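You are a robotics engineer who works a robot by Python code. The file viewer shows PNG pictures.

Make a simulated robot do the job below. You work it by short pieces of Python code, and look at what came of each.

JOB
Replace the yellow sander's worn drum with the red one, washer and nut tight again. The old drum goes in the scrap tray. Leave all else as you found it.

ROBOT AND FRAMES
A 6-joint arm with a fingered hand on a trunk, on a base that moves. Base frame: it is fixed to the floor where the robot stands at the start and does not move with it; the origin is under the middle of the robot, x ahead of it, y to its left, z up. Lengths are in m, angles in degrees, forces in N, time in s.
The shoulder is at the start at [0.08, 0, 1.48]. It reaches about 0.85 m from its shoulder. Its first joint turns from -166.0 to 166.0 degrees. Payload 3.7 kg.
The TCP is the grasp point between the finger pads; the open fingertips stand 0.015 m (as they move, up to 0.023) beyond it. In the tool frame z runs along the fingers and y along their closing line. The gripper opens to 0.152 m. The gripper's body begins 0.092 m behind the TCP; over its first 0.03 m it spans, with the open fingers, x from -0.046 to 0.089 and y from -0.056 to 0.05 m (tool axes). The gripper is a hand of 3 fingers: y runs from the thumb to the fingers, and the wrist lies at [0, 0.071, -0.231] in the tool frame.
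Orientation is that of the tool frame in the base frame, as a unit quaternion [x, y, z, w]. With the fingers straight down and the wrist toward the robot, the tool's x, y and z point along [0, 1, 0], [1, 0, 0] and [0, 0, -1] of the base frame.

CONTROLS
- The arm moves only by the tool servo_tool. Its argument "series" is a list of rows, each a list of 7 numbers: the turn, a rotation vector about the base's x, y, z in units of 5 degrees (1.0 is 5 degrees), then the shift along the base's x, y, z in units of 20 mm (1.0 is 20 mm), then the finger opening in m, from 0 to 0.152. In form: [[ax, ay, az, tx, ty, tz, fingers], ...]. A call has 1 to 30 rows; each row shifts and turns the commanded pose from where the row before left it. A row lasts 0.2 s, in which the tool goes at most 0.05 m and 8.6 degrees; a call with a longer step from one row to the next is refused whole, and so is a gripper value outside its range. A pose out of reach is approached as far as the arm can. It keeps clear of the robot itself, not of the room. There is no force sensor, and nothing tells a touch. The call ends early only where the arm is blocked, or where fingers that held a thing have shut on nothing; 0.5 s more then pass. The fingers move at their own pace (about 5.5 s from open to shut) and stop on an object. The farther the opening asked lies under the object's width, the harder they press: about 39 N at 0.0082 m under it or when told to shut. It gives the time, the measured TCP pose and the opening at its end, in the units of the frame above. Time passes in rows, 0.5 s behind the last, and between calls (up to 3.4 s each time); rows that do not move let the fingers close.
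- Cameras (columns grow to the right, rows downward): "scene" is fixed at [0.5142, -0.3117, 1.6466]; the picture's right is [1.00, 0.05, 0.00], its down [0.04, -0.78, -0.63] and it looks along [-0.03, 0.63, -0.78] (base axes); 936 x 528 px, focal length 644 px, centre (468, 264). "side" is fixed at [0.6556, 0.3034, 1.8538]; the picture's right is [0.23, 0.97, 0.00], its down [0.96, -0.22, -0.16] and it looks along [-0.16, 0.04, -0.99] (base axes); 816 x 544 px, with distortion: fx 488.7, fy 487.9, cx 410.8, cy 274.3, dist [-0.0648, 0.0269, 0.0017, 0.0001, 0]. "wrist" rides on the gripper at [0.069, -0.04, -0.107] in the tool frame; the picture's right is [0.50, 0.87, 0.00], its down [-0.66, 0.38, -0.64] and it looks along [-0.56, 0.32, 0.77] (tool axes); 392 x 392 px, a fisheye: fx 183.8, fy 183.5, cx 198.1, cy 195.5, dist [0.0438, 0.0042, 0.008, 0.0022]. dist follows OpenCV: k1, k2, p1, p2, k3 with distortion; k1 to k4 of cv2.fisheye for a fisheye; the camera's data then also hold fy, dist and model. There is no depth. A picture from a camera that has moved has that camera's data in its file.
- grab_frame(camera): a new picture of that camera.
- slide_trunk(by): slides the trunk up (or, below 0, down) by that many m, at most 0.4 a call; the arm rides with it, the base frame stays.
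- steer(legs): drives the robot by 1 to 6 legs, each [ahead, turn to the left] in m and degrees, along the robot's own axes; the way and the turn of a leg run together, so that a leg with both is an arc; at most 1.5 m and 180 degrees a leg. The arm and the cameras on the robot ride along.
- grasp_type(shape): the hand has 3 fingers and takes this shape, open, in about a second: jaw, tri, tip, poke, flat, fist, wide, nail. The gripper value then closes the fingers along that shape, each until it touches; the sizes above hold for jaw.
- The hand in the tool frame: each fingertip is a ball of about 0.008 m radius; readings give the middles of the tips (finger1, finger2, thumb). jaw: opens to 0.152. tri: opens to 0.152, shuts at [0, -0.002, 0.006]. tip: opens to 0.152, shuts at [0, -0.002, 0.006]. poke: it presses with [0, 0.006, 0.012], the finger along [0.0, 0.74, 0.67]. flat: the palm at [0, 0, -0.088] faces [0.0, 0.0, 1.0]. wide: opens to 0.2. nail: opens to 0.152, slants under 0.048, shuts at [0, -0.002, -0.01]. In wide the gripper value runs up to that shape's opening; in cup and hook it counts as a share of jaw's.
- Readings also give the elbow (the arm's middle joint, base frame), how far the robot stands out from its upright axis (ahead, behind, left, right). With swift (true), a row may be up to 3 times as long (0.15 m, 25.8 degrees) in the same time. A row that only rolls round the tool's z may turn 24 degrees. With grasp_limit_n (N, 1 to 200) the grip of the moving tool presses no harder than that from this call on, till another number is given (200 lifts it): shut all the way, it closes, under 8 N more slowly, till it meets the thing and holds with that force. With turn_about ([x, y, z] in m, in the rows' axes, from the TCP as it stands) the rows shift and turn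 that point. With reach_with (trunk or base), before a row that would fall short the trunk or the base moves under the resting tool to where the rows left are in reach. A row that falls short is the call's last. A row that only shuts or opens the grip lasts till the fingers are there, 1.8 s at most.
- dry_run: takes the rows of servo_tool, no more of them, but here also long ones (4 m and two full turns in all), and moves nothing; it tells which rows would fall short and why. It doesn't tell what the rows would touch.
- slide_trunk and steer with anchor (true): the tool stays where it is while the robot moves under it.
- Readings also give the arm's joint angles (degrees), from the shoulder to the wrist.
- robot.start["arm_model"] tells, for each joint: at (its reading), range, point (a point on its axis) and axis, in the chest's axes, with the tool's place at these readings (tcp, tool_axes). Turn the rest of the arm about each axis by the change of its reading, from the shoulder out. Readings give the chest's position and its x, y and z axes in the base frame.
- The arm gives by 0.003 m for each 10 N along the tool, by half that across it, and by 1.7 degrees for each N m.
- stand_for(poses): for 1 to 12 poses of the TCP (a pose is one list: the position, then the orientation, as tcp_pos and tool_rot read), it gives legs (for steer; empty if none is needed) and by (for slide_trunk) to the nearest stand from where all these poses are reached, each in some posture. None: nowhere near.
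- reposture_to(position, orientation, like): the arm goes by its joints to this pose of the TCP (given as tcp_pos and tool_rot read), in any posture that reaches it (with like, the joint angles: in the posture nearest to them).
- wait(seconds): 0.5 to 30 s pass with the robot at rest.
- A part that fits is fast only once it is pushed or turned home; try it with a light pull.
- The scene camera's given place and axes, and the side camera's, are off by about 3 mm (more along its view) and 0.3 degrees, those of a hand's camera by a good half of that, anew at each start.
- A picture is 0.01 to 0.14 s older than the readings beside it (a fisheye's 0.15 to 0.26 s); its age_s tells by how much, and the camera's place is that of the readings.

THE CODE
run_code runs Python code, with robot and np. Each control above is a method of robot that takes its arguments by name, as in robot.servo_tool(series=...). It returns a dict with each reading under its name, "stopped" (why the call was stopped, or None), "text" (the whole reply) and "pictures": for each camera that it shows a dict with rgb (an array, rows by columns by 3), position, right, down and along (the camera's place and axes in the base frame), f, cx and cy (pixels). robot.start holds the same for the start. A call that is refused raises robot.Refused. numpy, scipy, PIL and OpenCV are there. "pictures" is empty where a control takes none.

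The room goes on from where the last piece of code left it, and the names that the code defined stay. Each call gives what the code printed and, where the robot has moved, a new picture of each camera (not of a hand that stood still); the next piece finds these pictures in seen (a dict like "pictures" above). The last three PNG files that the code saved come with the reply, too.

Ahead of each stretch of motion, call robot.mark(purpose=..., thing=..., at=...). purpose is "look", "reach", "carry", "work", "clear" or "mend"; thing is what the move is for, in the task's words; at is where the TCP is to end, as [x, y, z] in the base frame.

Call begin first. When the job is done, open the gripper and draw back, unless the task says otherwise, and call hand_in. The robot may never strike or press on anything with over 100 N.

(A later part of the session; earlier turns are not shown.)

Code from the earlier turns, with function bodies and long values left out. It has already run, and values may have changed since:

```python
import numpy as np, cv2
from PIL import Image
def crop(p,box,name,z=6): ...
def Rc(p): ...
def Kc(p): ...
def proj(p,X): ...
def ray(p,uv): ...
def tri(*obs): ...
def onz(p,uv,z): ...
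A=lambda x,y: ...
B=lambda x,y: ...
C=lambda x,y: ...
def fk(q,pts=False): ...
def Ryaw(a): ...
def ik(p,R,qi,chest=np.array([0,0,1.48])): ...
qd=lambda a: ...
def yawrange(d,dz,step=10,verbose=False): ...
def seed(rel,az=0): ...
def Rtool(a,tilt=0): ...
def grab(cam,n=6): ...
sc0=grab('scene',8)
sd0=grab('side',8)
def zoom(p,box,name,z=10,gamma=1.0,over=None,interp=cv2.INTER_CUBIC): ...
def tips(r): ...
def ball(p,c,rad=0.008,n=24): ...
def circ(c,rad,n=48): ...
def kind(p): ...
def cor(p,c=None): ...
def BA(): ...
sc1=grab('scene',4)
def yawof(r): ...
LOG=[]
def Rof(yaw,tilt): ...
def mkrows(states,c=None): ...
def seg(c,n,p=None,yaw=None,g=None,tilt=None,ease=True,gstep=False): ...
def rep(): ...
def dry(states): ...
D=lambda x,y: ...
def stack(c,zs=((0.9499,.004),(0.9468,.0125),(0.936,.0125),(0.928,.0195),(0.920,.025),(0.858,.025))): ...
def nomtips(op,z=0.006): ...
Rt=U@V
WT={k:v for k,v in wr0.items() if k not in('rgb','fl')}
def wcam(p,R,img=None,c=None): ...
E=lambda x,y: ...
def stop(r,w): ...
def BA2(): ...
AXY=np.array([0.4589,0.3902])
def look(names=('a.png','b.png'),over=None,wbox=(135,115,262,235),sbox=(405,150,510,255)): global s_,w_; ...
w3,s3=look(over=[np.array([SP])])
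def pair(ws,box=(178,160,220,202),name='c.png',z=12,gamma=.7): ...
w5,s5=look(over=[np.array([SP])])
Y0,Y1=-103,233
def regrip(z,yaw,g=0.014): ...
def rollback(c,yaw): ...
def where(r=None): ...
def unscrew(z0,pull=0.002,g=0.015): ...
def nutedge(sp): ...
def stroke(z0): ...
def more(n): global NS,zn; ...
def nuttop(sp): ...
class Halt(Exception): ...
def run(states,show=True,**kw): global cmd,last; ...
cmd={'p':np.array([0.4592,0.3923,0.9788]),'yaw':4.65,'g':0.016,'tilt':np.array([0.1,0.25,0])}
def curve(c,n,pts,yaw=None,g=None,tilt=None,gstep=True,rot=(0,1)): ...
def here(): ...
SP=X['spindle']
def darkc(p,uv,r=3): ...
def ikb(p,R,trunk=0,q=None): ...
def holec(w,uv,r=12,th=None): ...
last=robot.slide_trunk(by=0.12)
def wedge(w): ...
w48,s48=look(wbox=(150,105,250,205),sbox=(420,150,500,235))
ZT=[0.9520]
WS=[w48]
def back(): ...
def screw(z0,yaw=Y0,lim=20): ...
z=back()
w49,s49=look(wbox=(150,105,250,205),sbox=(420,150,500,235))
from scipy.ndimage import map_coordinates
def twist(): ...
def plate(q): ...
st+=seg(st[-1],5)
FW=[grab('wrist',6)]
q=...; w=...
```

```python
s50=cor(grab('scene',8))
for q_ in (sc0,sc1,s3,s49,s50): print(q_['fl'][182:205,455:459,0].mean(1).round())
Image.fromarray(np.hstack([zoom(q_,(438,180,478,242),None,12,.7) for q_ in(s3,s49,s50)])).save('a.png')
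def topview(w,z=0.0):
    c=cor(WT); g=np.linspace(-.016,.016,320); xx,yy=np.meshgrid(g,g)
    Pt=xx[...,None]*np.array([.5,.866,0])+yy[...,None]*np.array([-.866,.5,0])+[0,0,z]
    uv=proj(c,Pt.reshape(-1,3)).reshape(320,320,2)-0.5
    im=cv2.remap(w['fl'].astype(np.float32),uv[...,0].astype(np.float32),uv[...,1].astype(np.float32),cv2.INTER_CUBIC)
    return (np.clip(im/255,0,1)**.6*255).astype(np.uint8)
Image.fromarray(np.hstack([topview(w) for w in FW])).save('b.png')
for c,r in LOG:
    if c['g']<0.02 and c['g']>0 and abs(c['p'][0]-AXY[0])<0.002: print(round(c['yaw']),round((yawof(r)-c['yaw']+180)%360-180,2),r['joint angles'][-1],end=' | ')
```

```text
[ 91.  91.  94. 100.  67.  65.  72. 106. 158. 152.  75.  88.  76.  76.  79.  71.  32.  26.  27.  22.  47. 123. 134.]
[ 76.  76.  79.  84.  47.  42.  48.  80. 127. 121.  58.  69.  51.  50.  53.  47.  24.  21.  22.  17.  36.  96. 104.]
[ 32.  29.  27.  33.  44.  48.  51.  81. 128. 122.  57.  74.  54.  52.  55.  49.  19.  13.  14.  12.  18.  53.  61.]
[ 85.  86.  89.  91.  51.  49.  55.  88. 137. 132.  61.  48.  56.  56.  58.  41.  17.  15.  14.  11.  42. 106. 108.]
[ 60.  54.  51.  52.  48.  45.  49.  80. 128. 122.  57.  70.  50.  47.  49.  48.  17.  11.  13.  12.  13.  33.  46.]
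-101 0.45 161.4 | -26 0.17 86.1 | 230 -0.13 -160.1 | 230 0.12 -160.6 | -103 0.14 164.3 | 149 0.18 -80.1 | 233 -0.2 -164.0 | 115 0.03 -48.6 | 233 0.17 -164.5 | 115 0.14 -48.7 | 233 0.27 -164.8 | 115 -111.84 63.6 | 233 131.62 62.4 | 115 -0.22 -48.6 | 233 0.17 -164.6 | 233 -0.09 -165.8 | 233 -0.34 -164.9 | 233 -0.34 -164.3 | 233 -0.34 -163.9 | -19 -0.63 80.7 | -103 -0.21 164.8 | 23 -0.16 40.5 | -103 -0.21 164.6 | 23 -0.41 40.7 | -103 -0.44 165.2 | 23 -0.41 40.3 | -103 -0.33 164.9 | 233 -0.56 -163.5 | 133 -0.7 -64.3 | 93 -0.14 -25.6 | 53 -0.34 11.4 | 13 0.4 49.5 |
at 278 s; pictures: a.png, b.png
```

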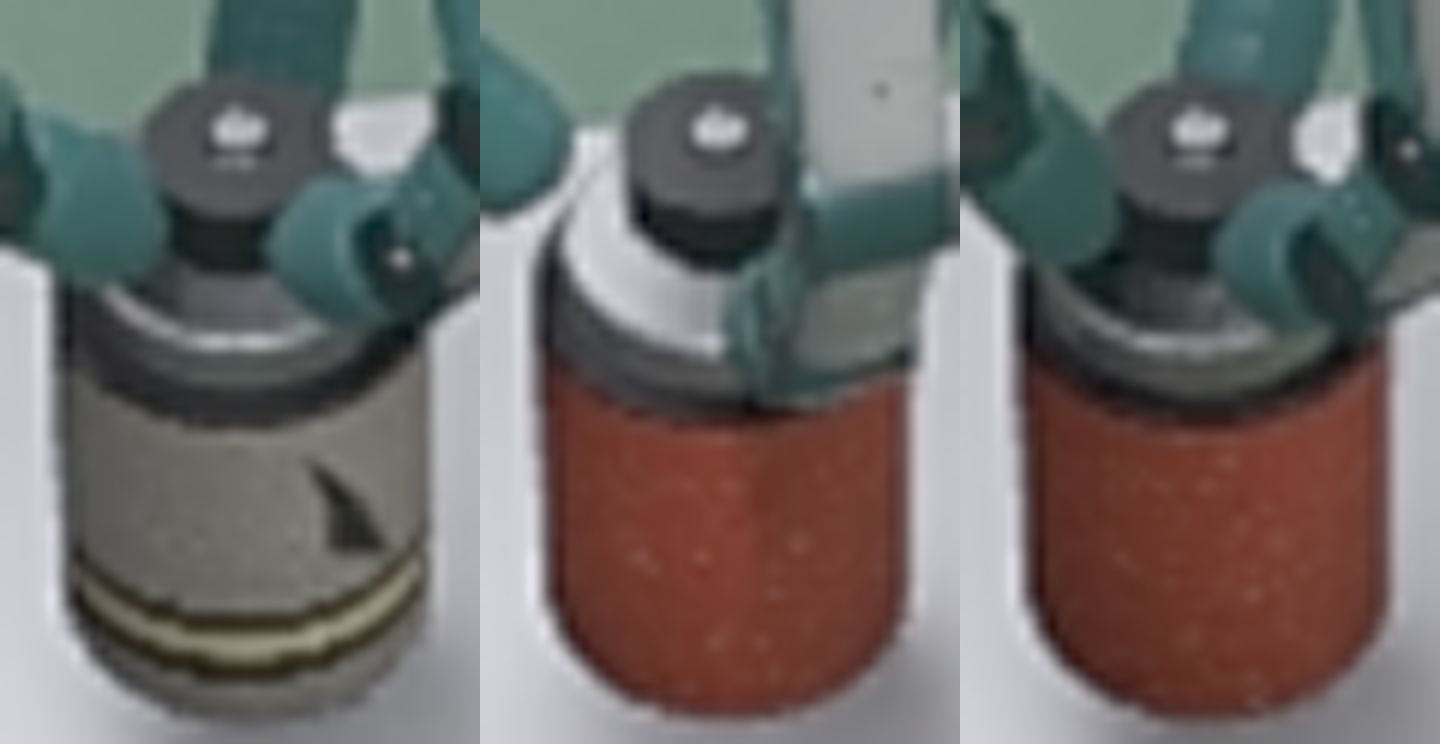

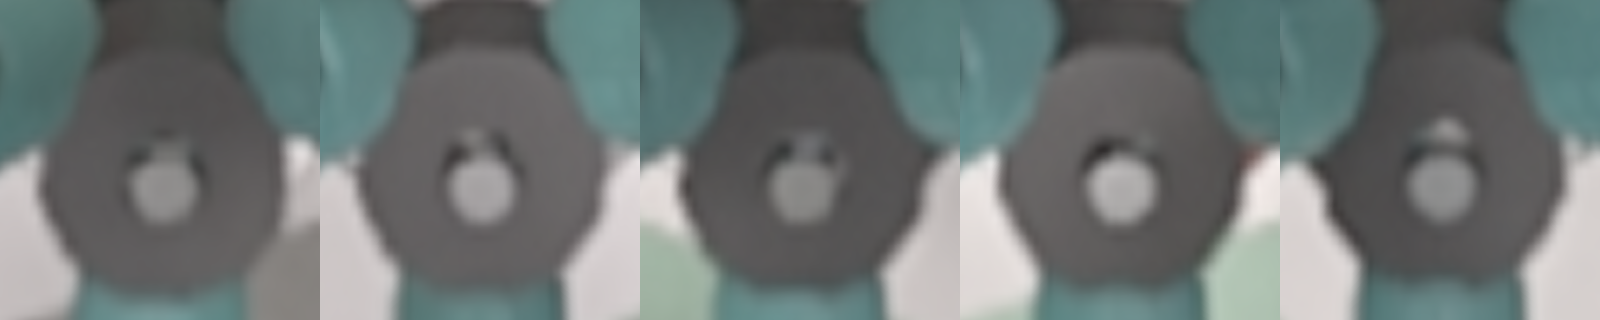

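```python
def drumturn(q0,q1):
    th=np.radians(np.arange(-50,51,1.)); zz=np.arange(0.868,0.912,0.001)
    def tex(q,d):
        T,Z=np.meshgrid(th+np.radians(d+274),zz); Pt=np.c_[SP[0]+.0247*np.cos(T.ravel()),SP[1]+.0247*np.sin(T.ravel()),Z.ravel()]
        uv=proj(q,Pt)-.5; g=q['fl'][...,:2].mean(2); g=g-cv2.GaussianBlur(g,(0,0),1.5); v=map_coordinates(g,[uv[:,1],uv[:,0]],order=1); return (v-v.mean())/v.std()
    th=np.radians(np.arange(-35,36,1.))
    ds=np.arange(-50,51,1); c=[np.mean(tex(q0,-d/2)*tex(q1,d/2)) for d in ds]; i=int(np.argmax(c)); return int(ds[i]),round(float(c[i]),2)
print(drumturn(s48,s49),drumturn(s49,s50))
try: run(seg(cmd,4,yaw=cmd['yaw']-20,ease=False))
except Halt as e: print(e)
print(twist()); s51=cor(grab('scene',8)); FW.append(grab('wrist',6)); print(plate(s51),drumturn(s50,s51))
Image.fromarray(np.hstack([zoom(q_,(438,180,478,242),None,12,.7) for q_ in(s3,s50,s51)])).save('a.png')
pair(FW[-3:],box=(160,145,238,215),z=7)
```

```text
(0, 0.95) (-1, 0.88)
t 278.8 cmd [0.4589 0.3902 0.9466] -7.0 meas-cmd mm [-3.2 -0.3  0.7] rot err [-0.15  0.17  0.51] open 0.0238
  tips [[0.0168, 0.01, 0.005], [-0.0161, 0.0098, 0.0043], [-0.0007, -0.0156, 0.0046]] q [-65.1, 34.4, 0.0, 54.6, 37.0, -105.9, 68.8] trunk [-0.84, 0.0]
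(array([ 0.8, -1.3, -2.6]), np.float64(-1.0), np.float64(0.47))
[275.51, 273.84] (0, 0.99)
at 279 s; pictures: scene, wrist, side, a.png, c.png
```

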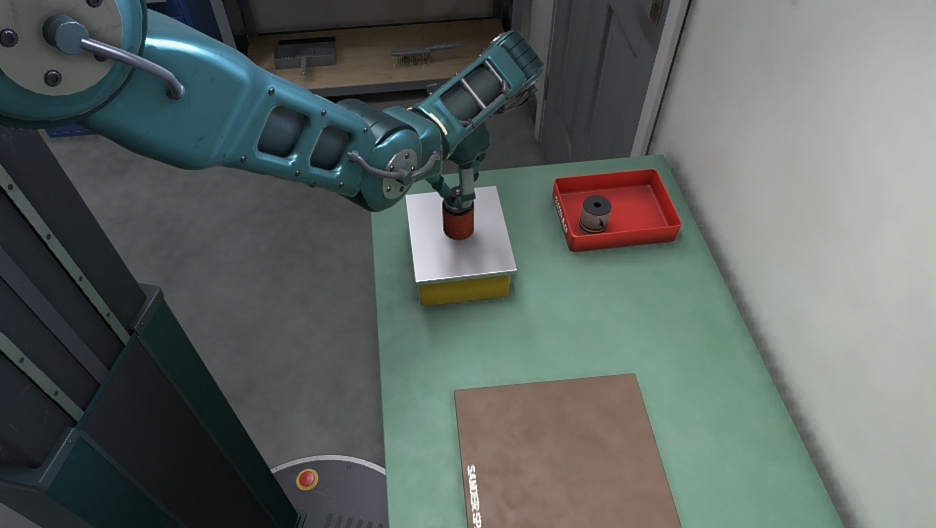

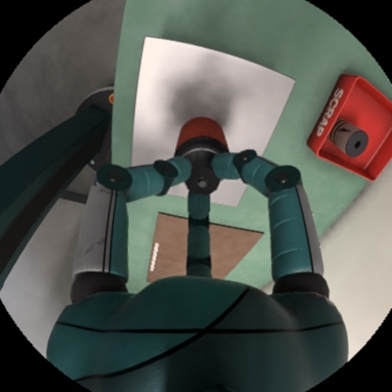

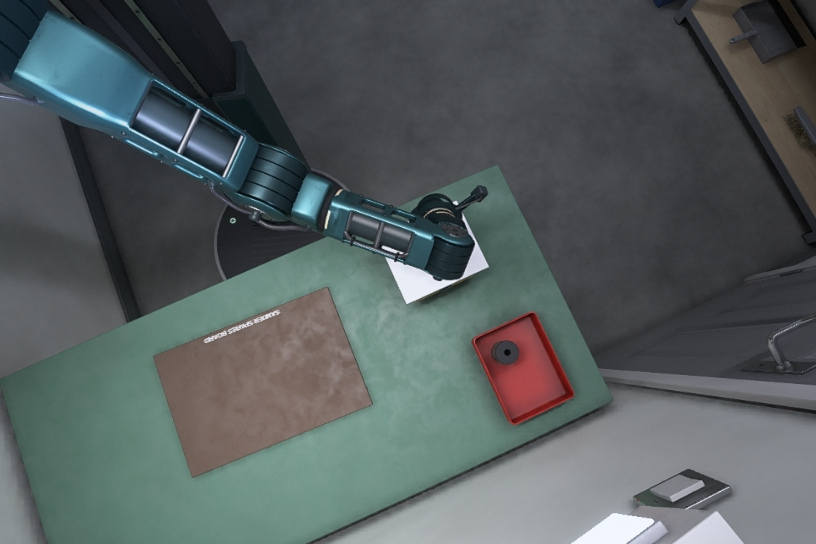

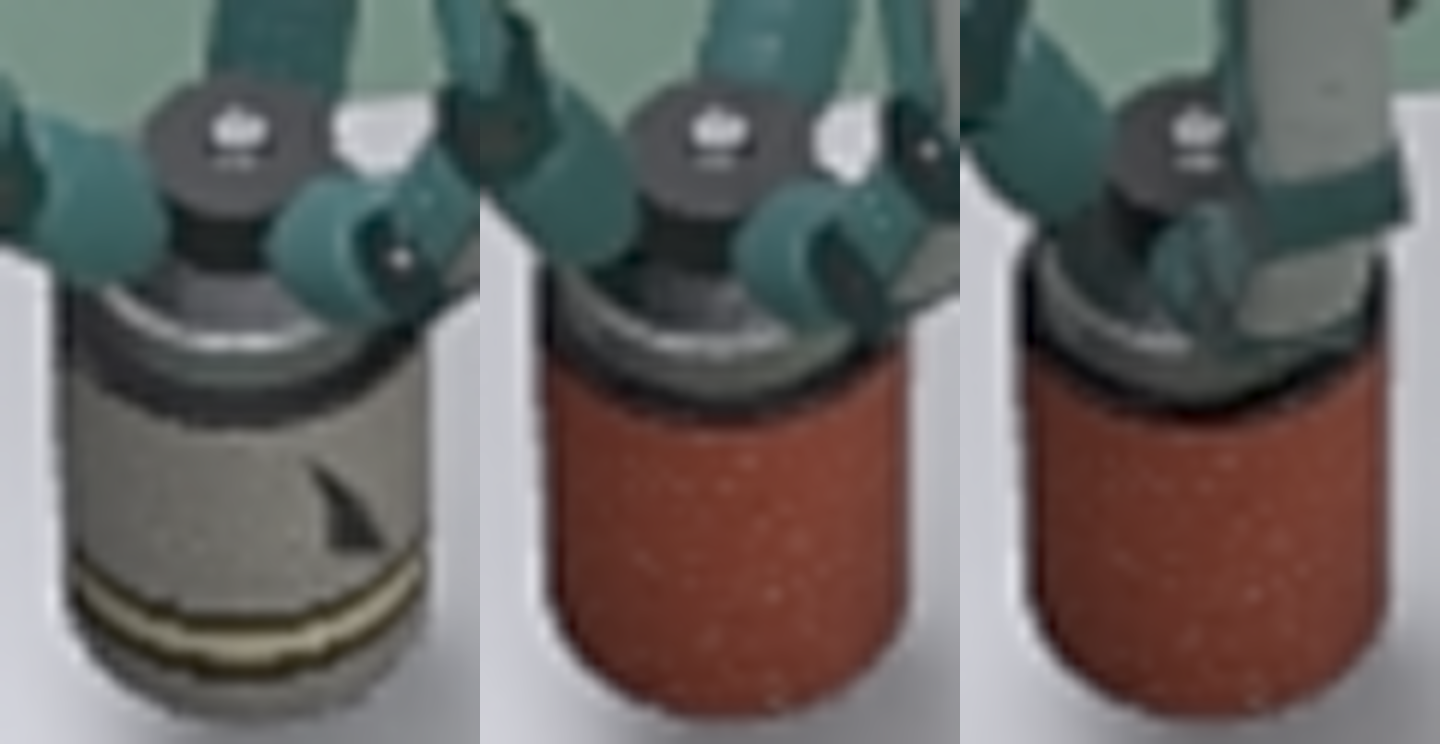

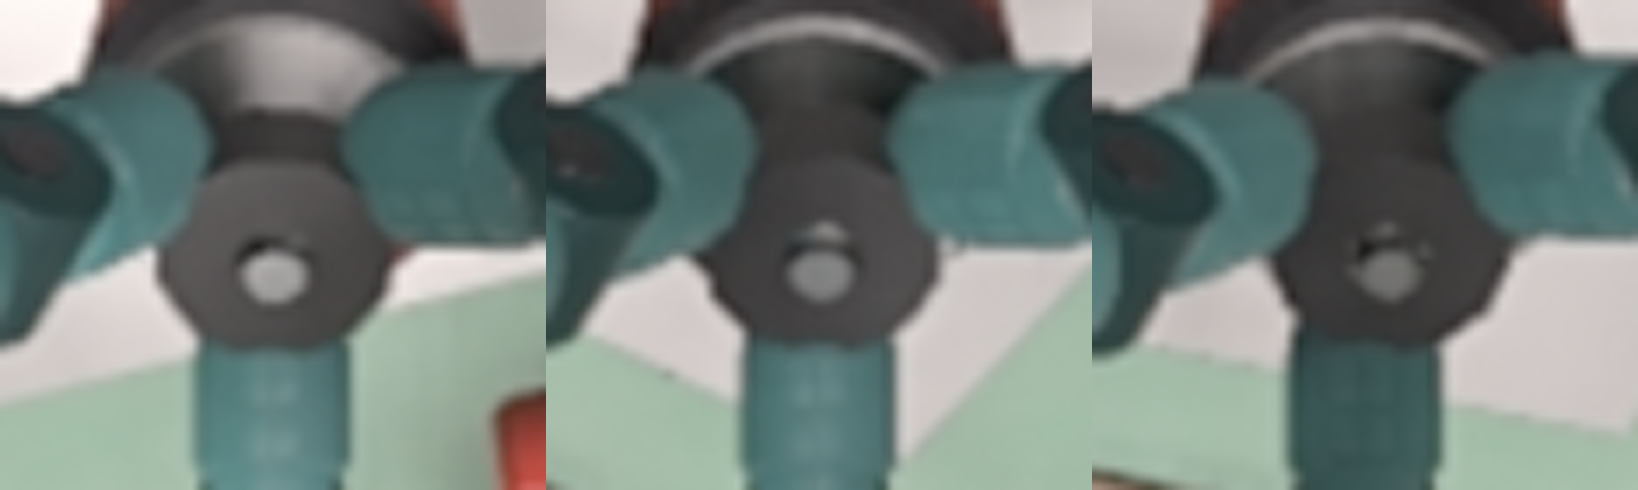

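```python
robot.mark(purpose="clear",thing="nut",at=[0.31,0.41,1.06])
st=seg(cmd,1,g=0.042,gstep=True)
st+=curve(st[-1],14,[[*AXY,1.02],[0.42,0.395,1.055],[0.31,0.41,1.06]],yaw=-38,g=0.11,gstep=False,rot=(0,.7))
run(st,grasp_limit_n=200)
s52=cor(grab('scene',8)); sd6=cor(grab('side',6))
print(nuttop(sc1),nuttop(s52),plate(s52))
for q_ in (sc0,sc1,s52): print(q_['fl'][182:218,455:459,1].mean(1).round())
Image.fromarray(np.hstack([zoom(q_,(434,180,482,244),None,14,.7) for q_ in(sc0,s52)])).save('a.png')
Image.fromarray(np.hstack([zoom(q_,(365,190,590,435),None,3,.8) for q_ in(sd0,sd6)])).save('b.png')
```

```text
t 283.6 cmd [0.31 0.41 1.06] -38.0 meas-cmd mm [ 0.7 -0.2  0.6] rot err [-0.05 -0.15 -0.3 ] open 0.1065
  tips [[0.0546, 0.0311, 0.0057], [-0.0546, 0.0322, 0.0062], [-0.0001, -0.0634, 0.0061]] q [-83.7, 22.6, 0.0, 100.6, 36.8, -101.6, 128.8] trunk [-0.84, 0.0]
0.9471140713359274 None [275.04, 273.0]
[120. 121. 122. 123.  81.  70.  74. 107. 159. 153.  76.  89.  78.  77.  80.  73.  34.  28.  30.  24.  48. 124. 135. 130. 126. 136. 185.  82.  52.
  59.  43.  38.  41.  46. 105.  95.]
[101. 102. 103. 104.  59.  47.  50.  80. 128. 122.  59.  70.  52.  51.  53.  49.  26.  24.  25.  20.  38.  97. 105. 100.  95. 106. 165.  73.  46.
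  53.  34.  28.  30.  39.  90.  81.]
[120. 121. 122. 123.  84.  72.  73. 106. 158. 152.  76.  84.  77.  75.  77.  73.  34.  28.  30.  24.  49. 124. 137. 131. 128. 138. 161. 101.  65.
  68.  54.  35.  38.  28.  50.  40.]
at 284 s; pictures: scene, wrist, side, a.png, b.png
```

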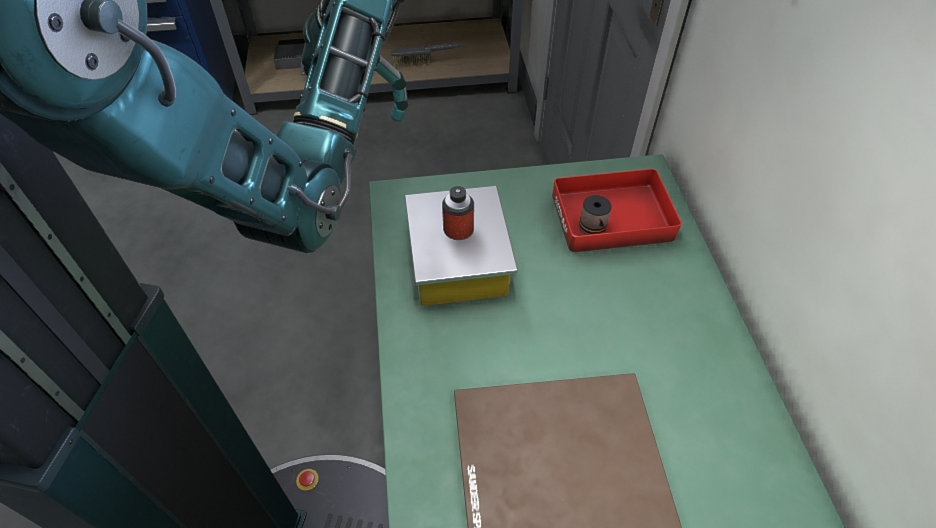

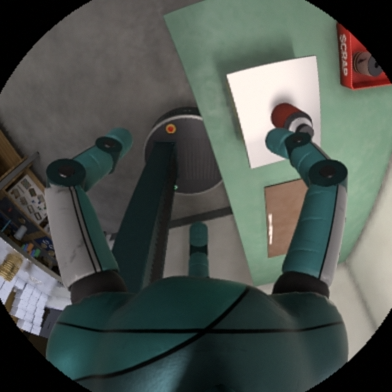

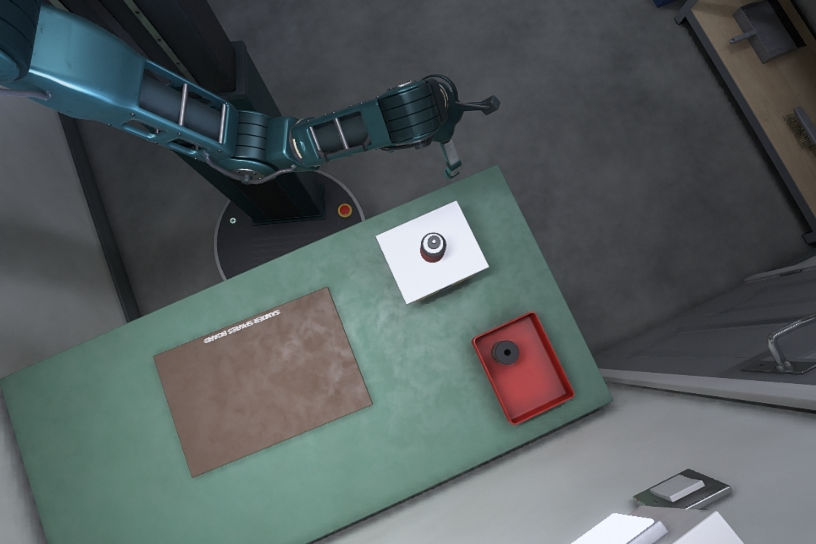

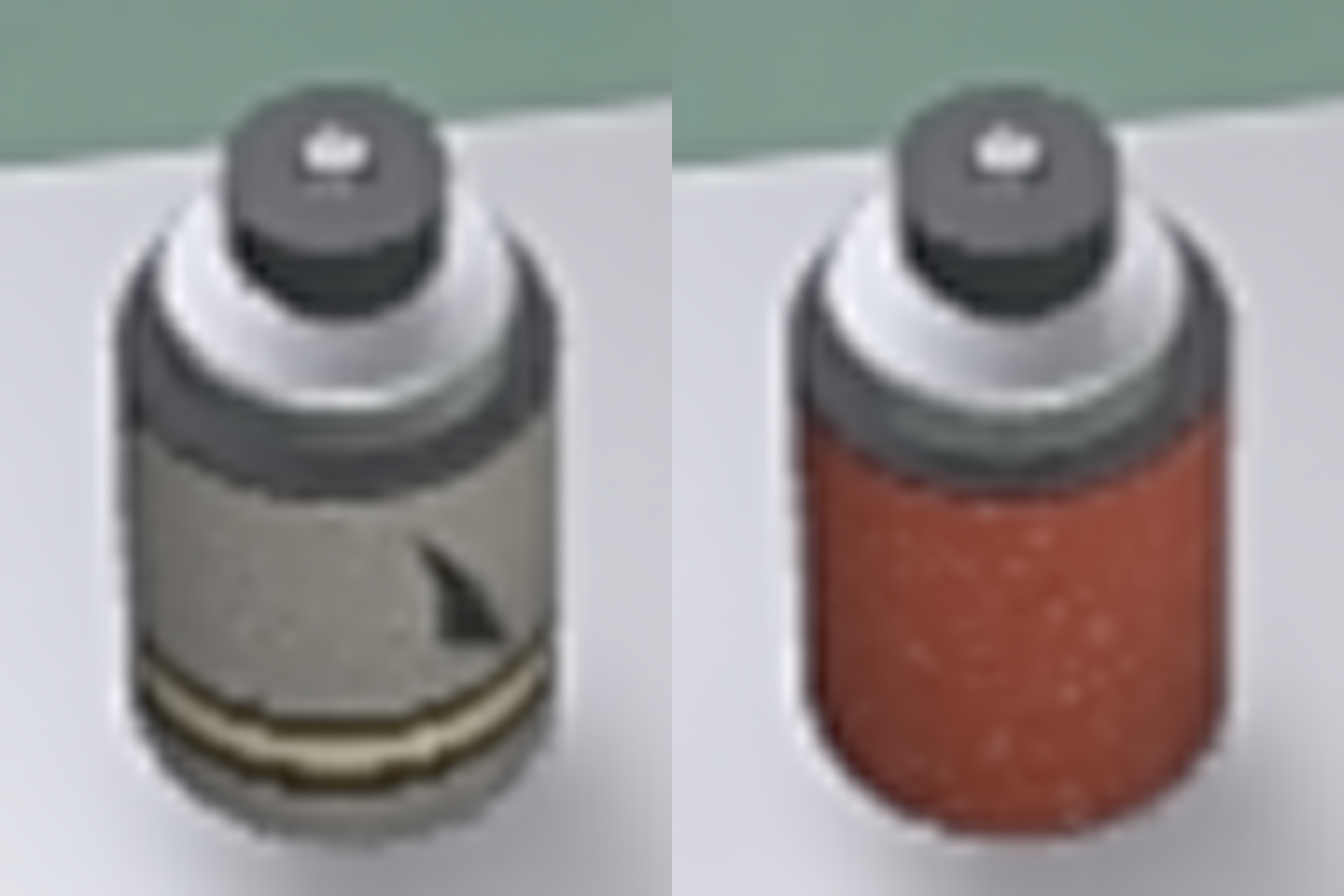

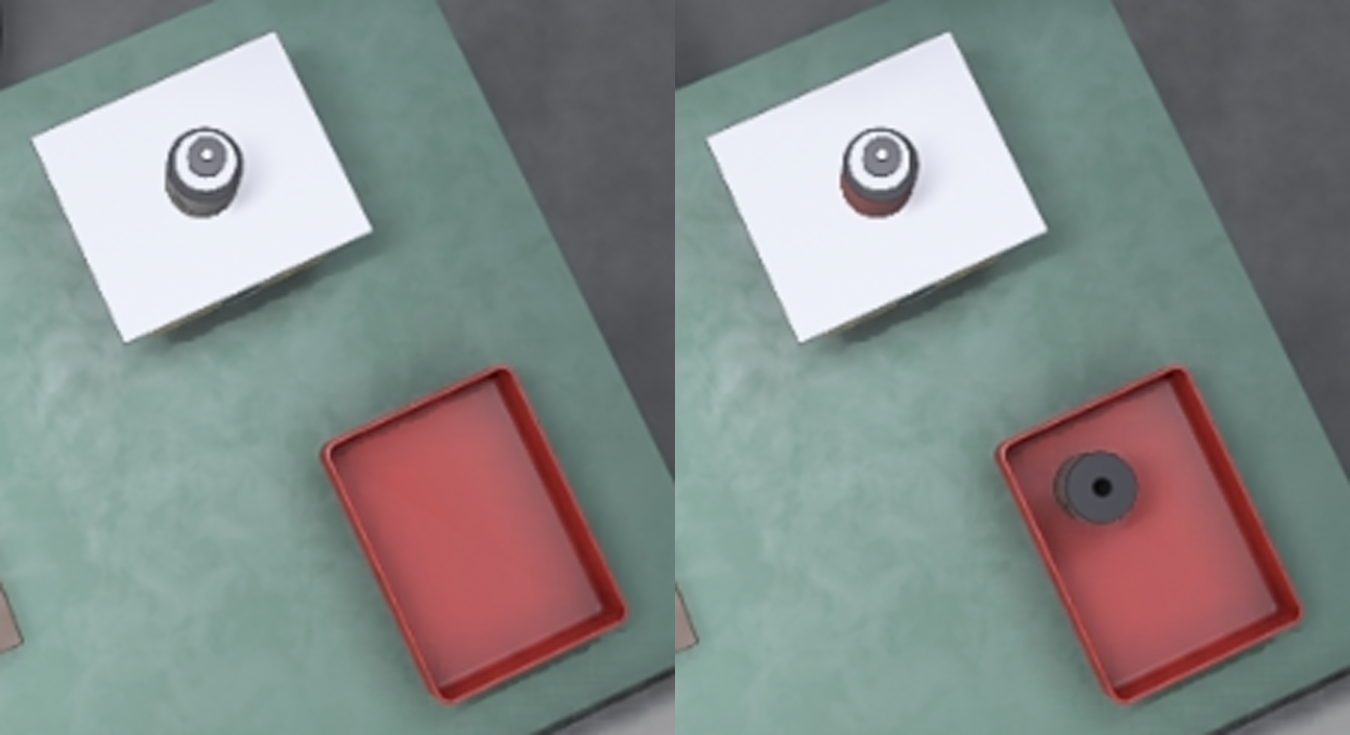

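Request:
hand_in()

```text
Handed in.
```

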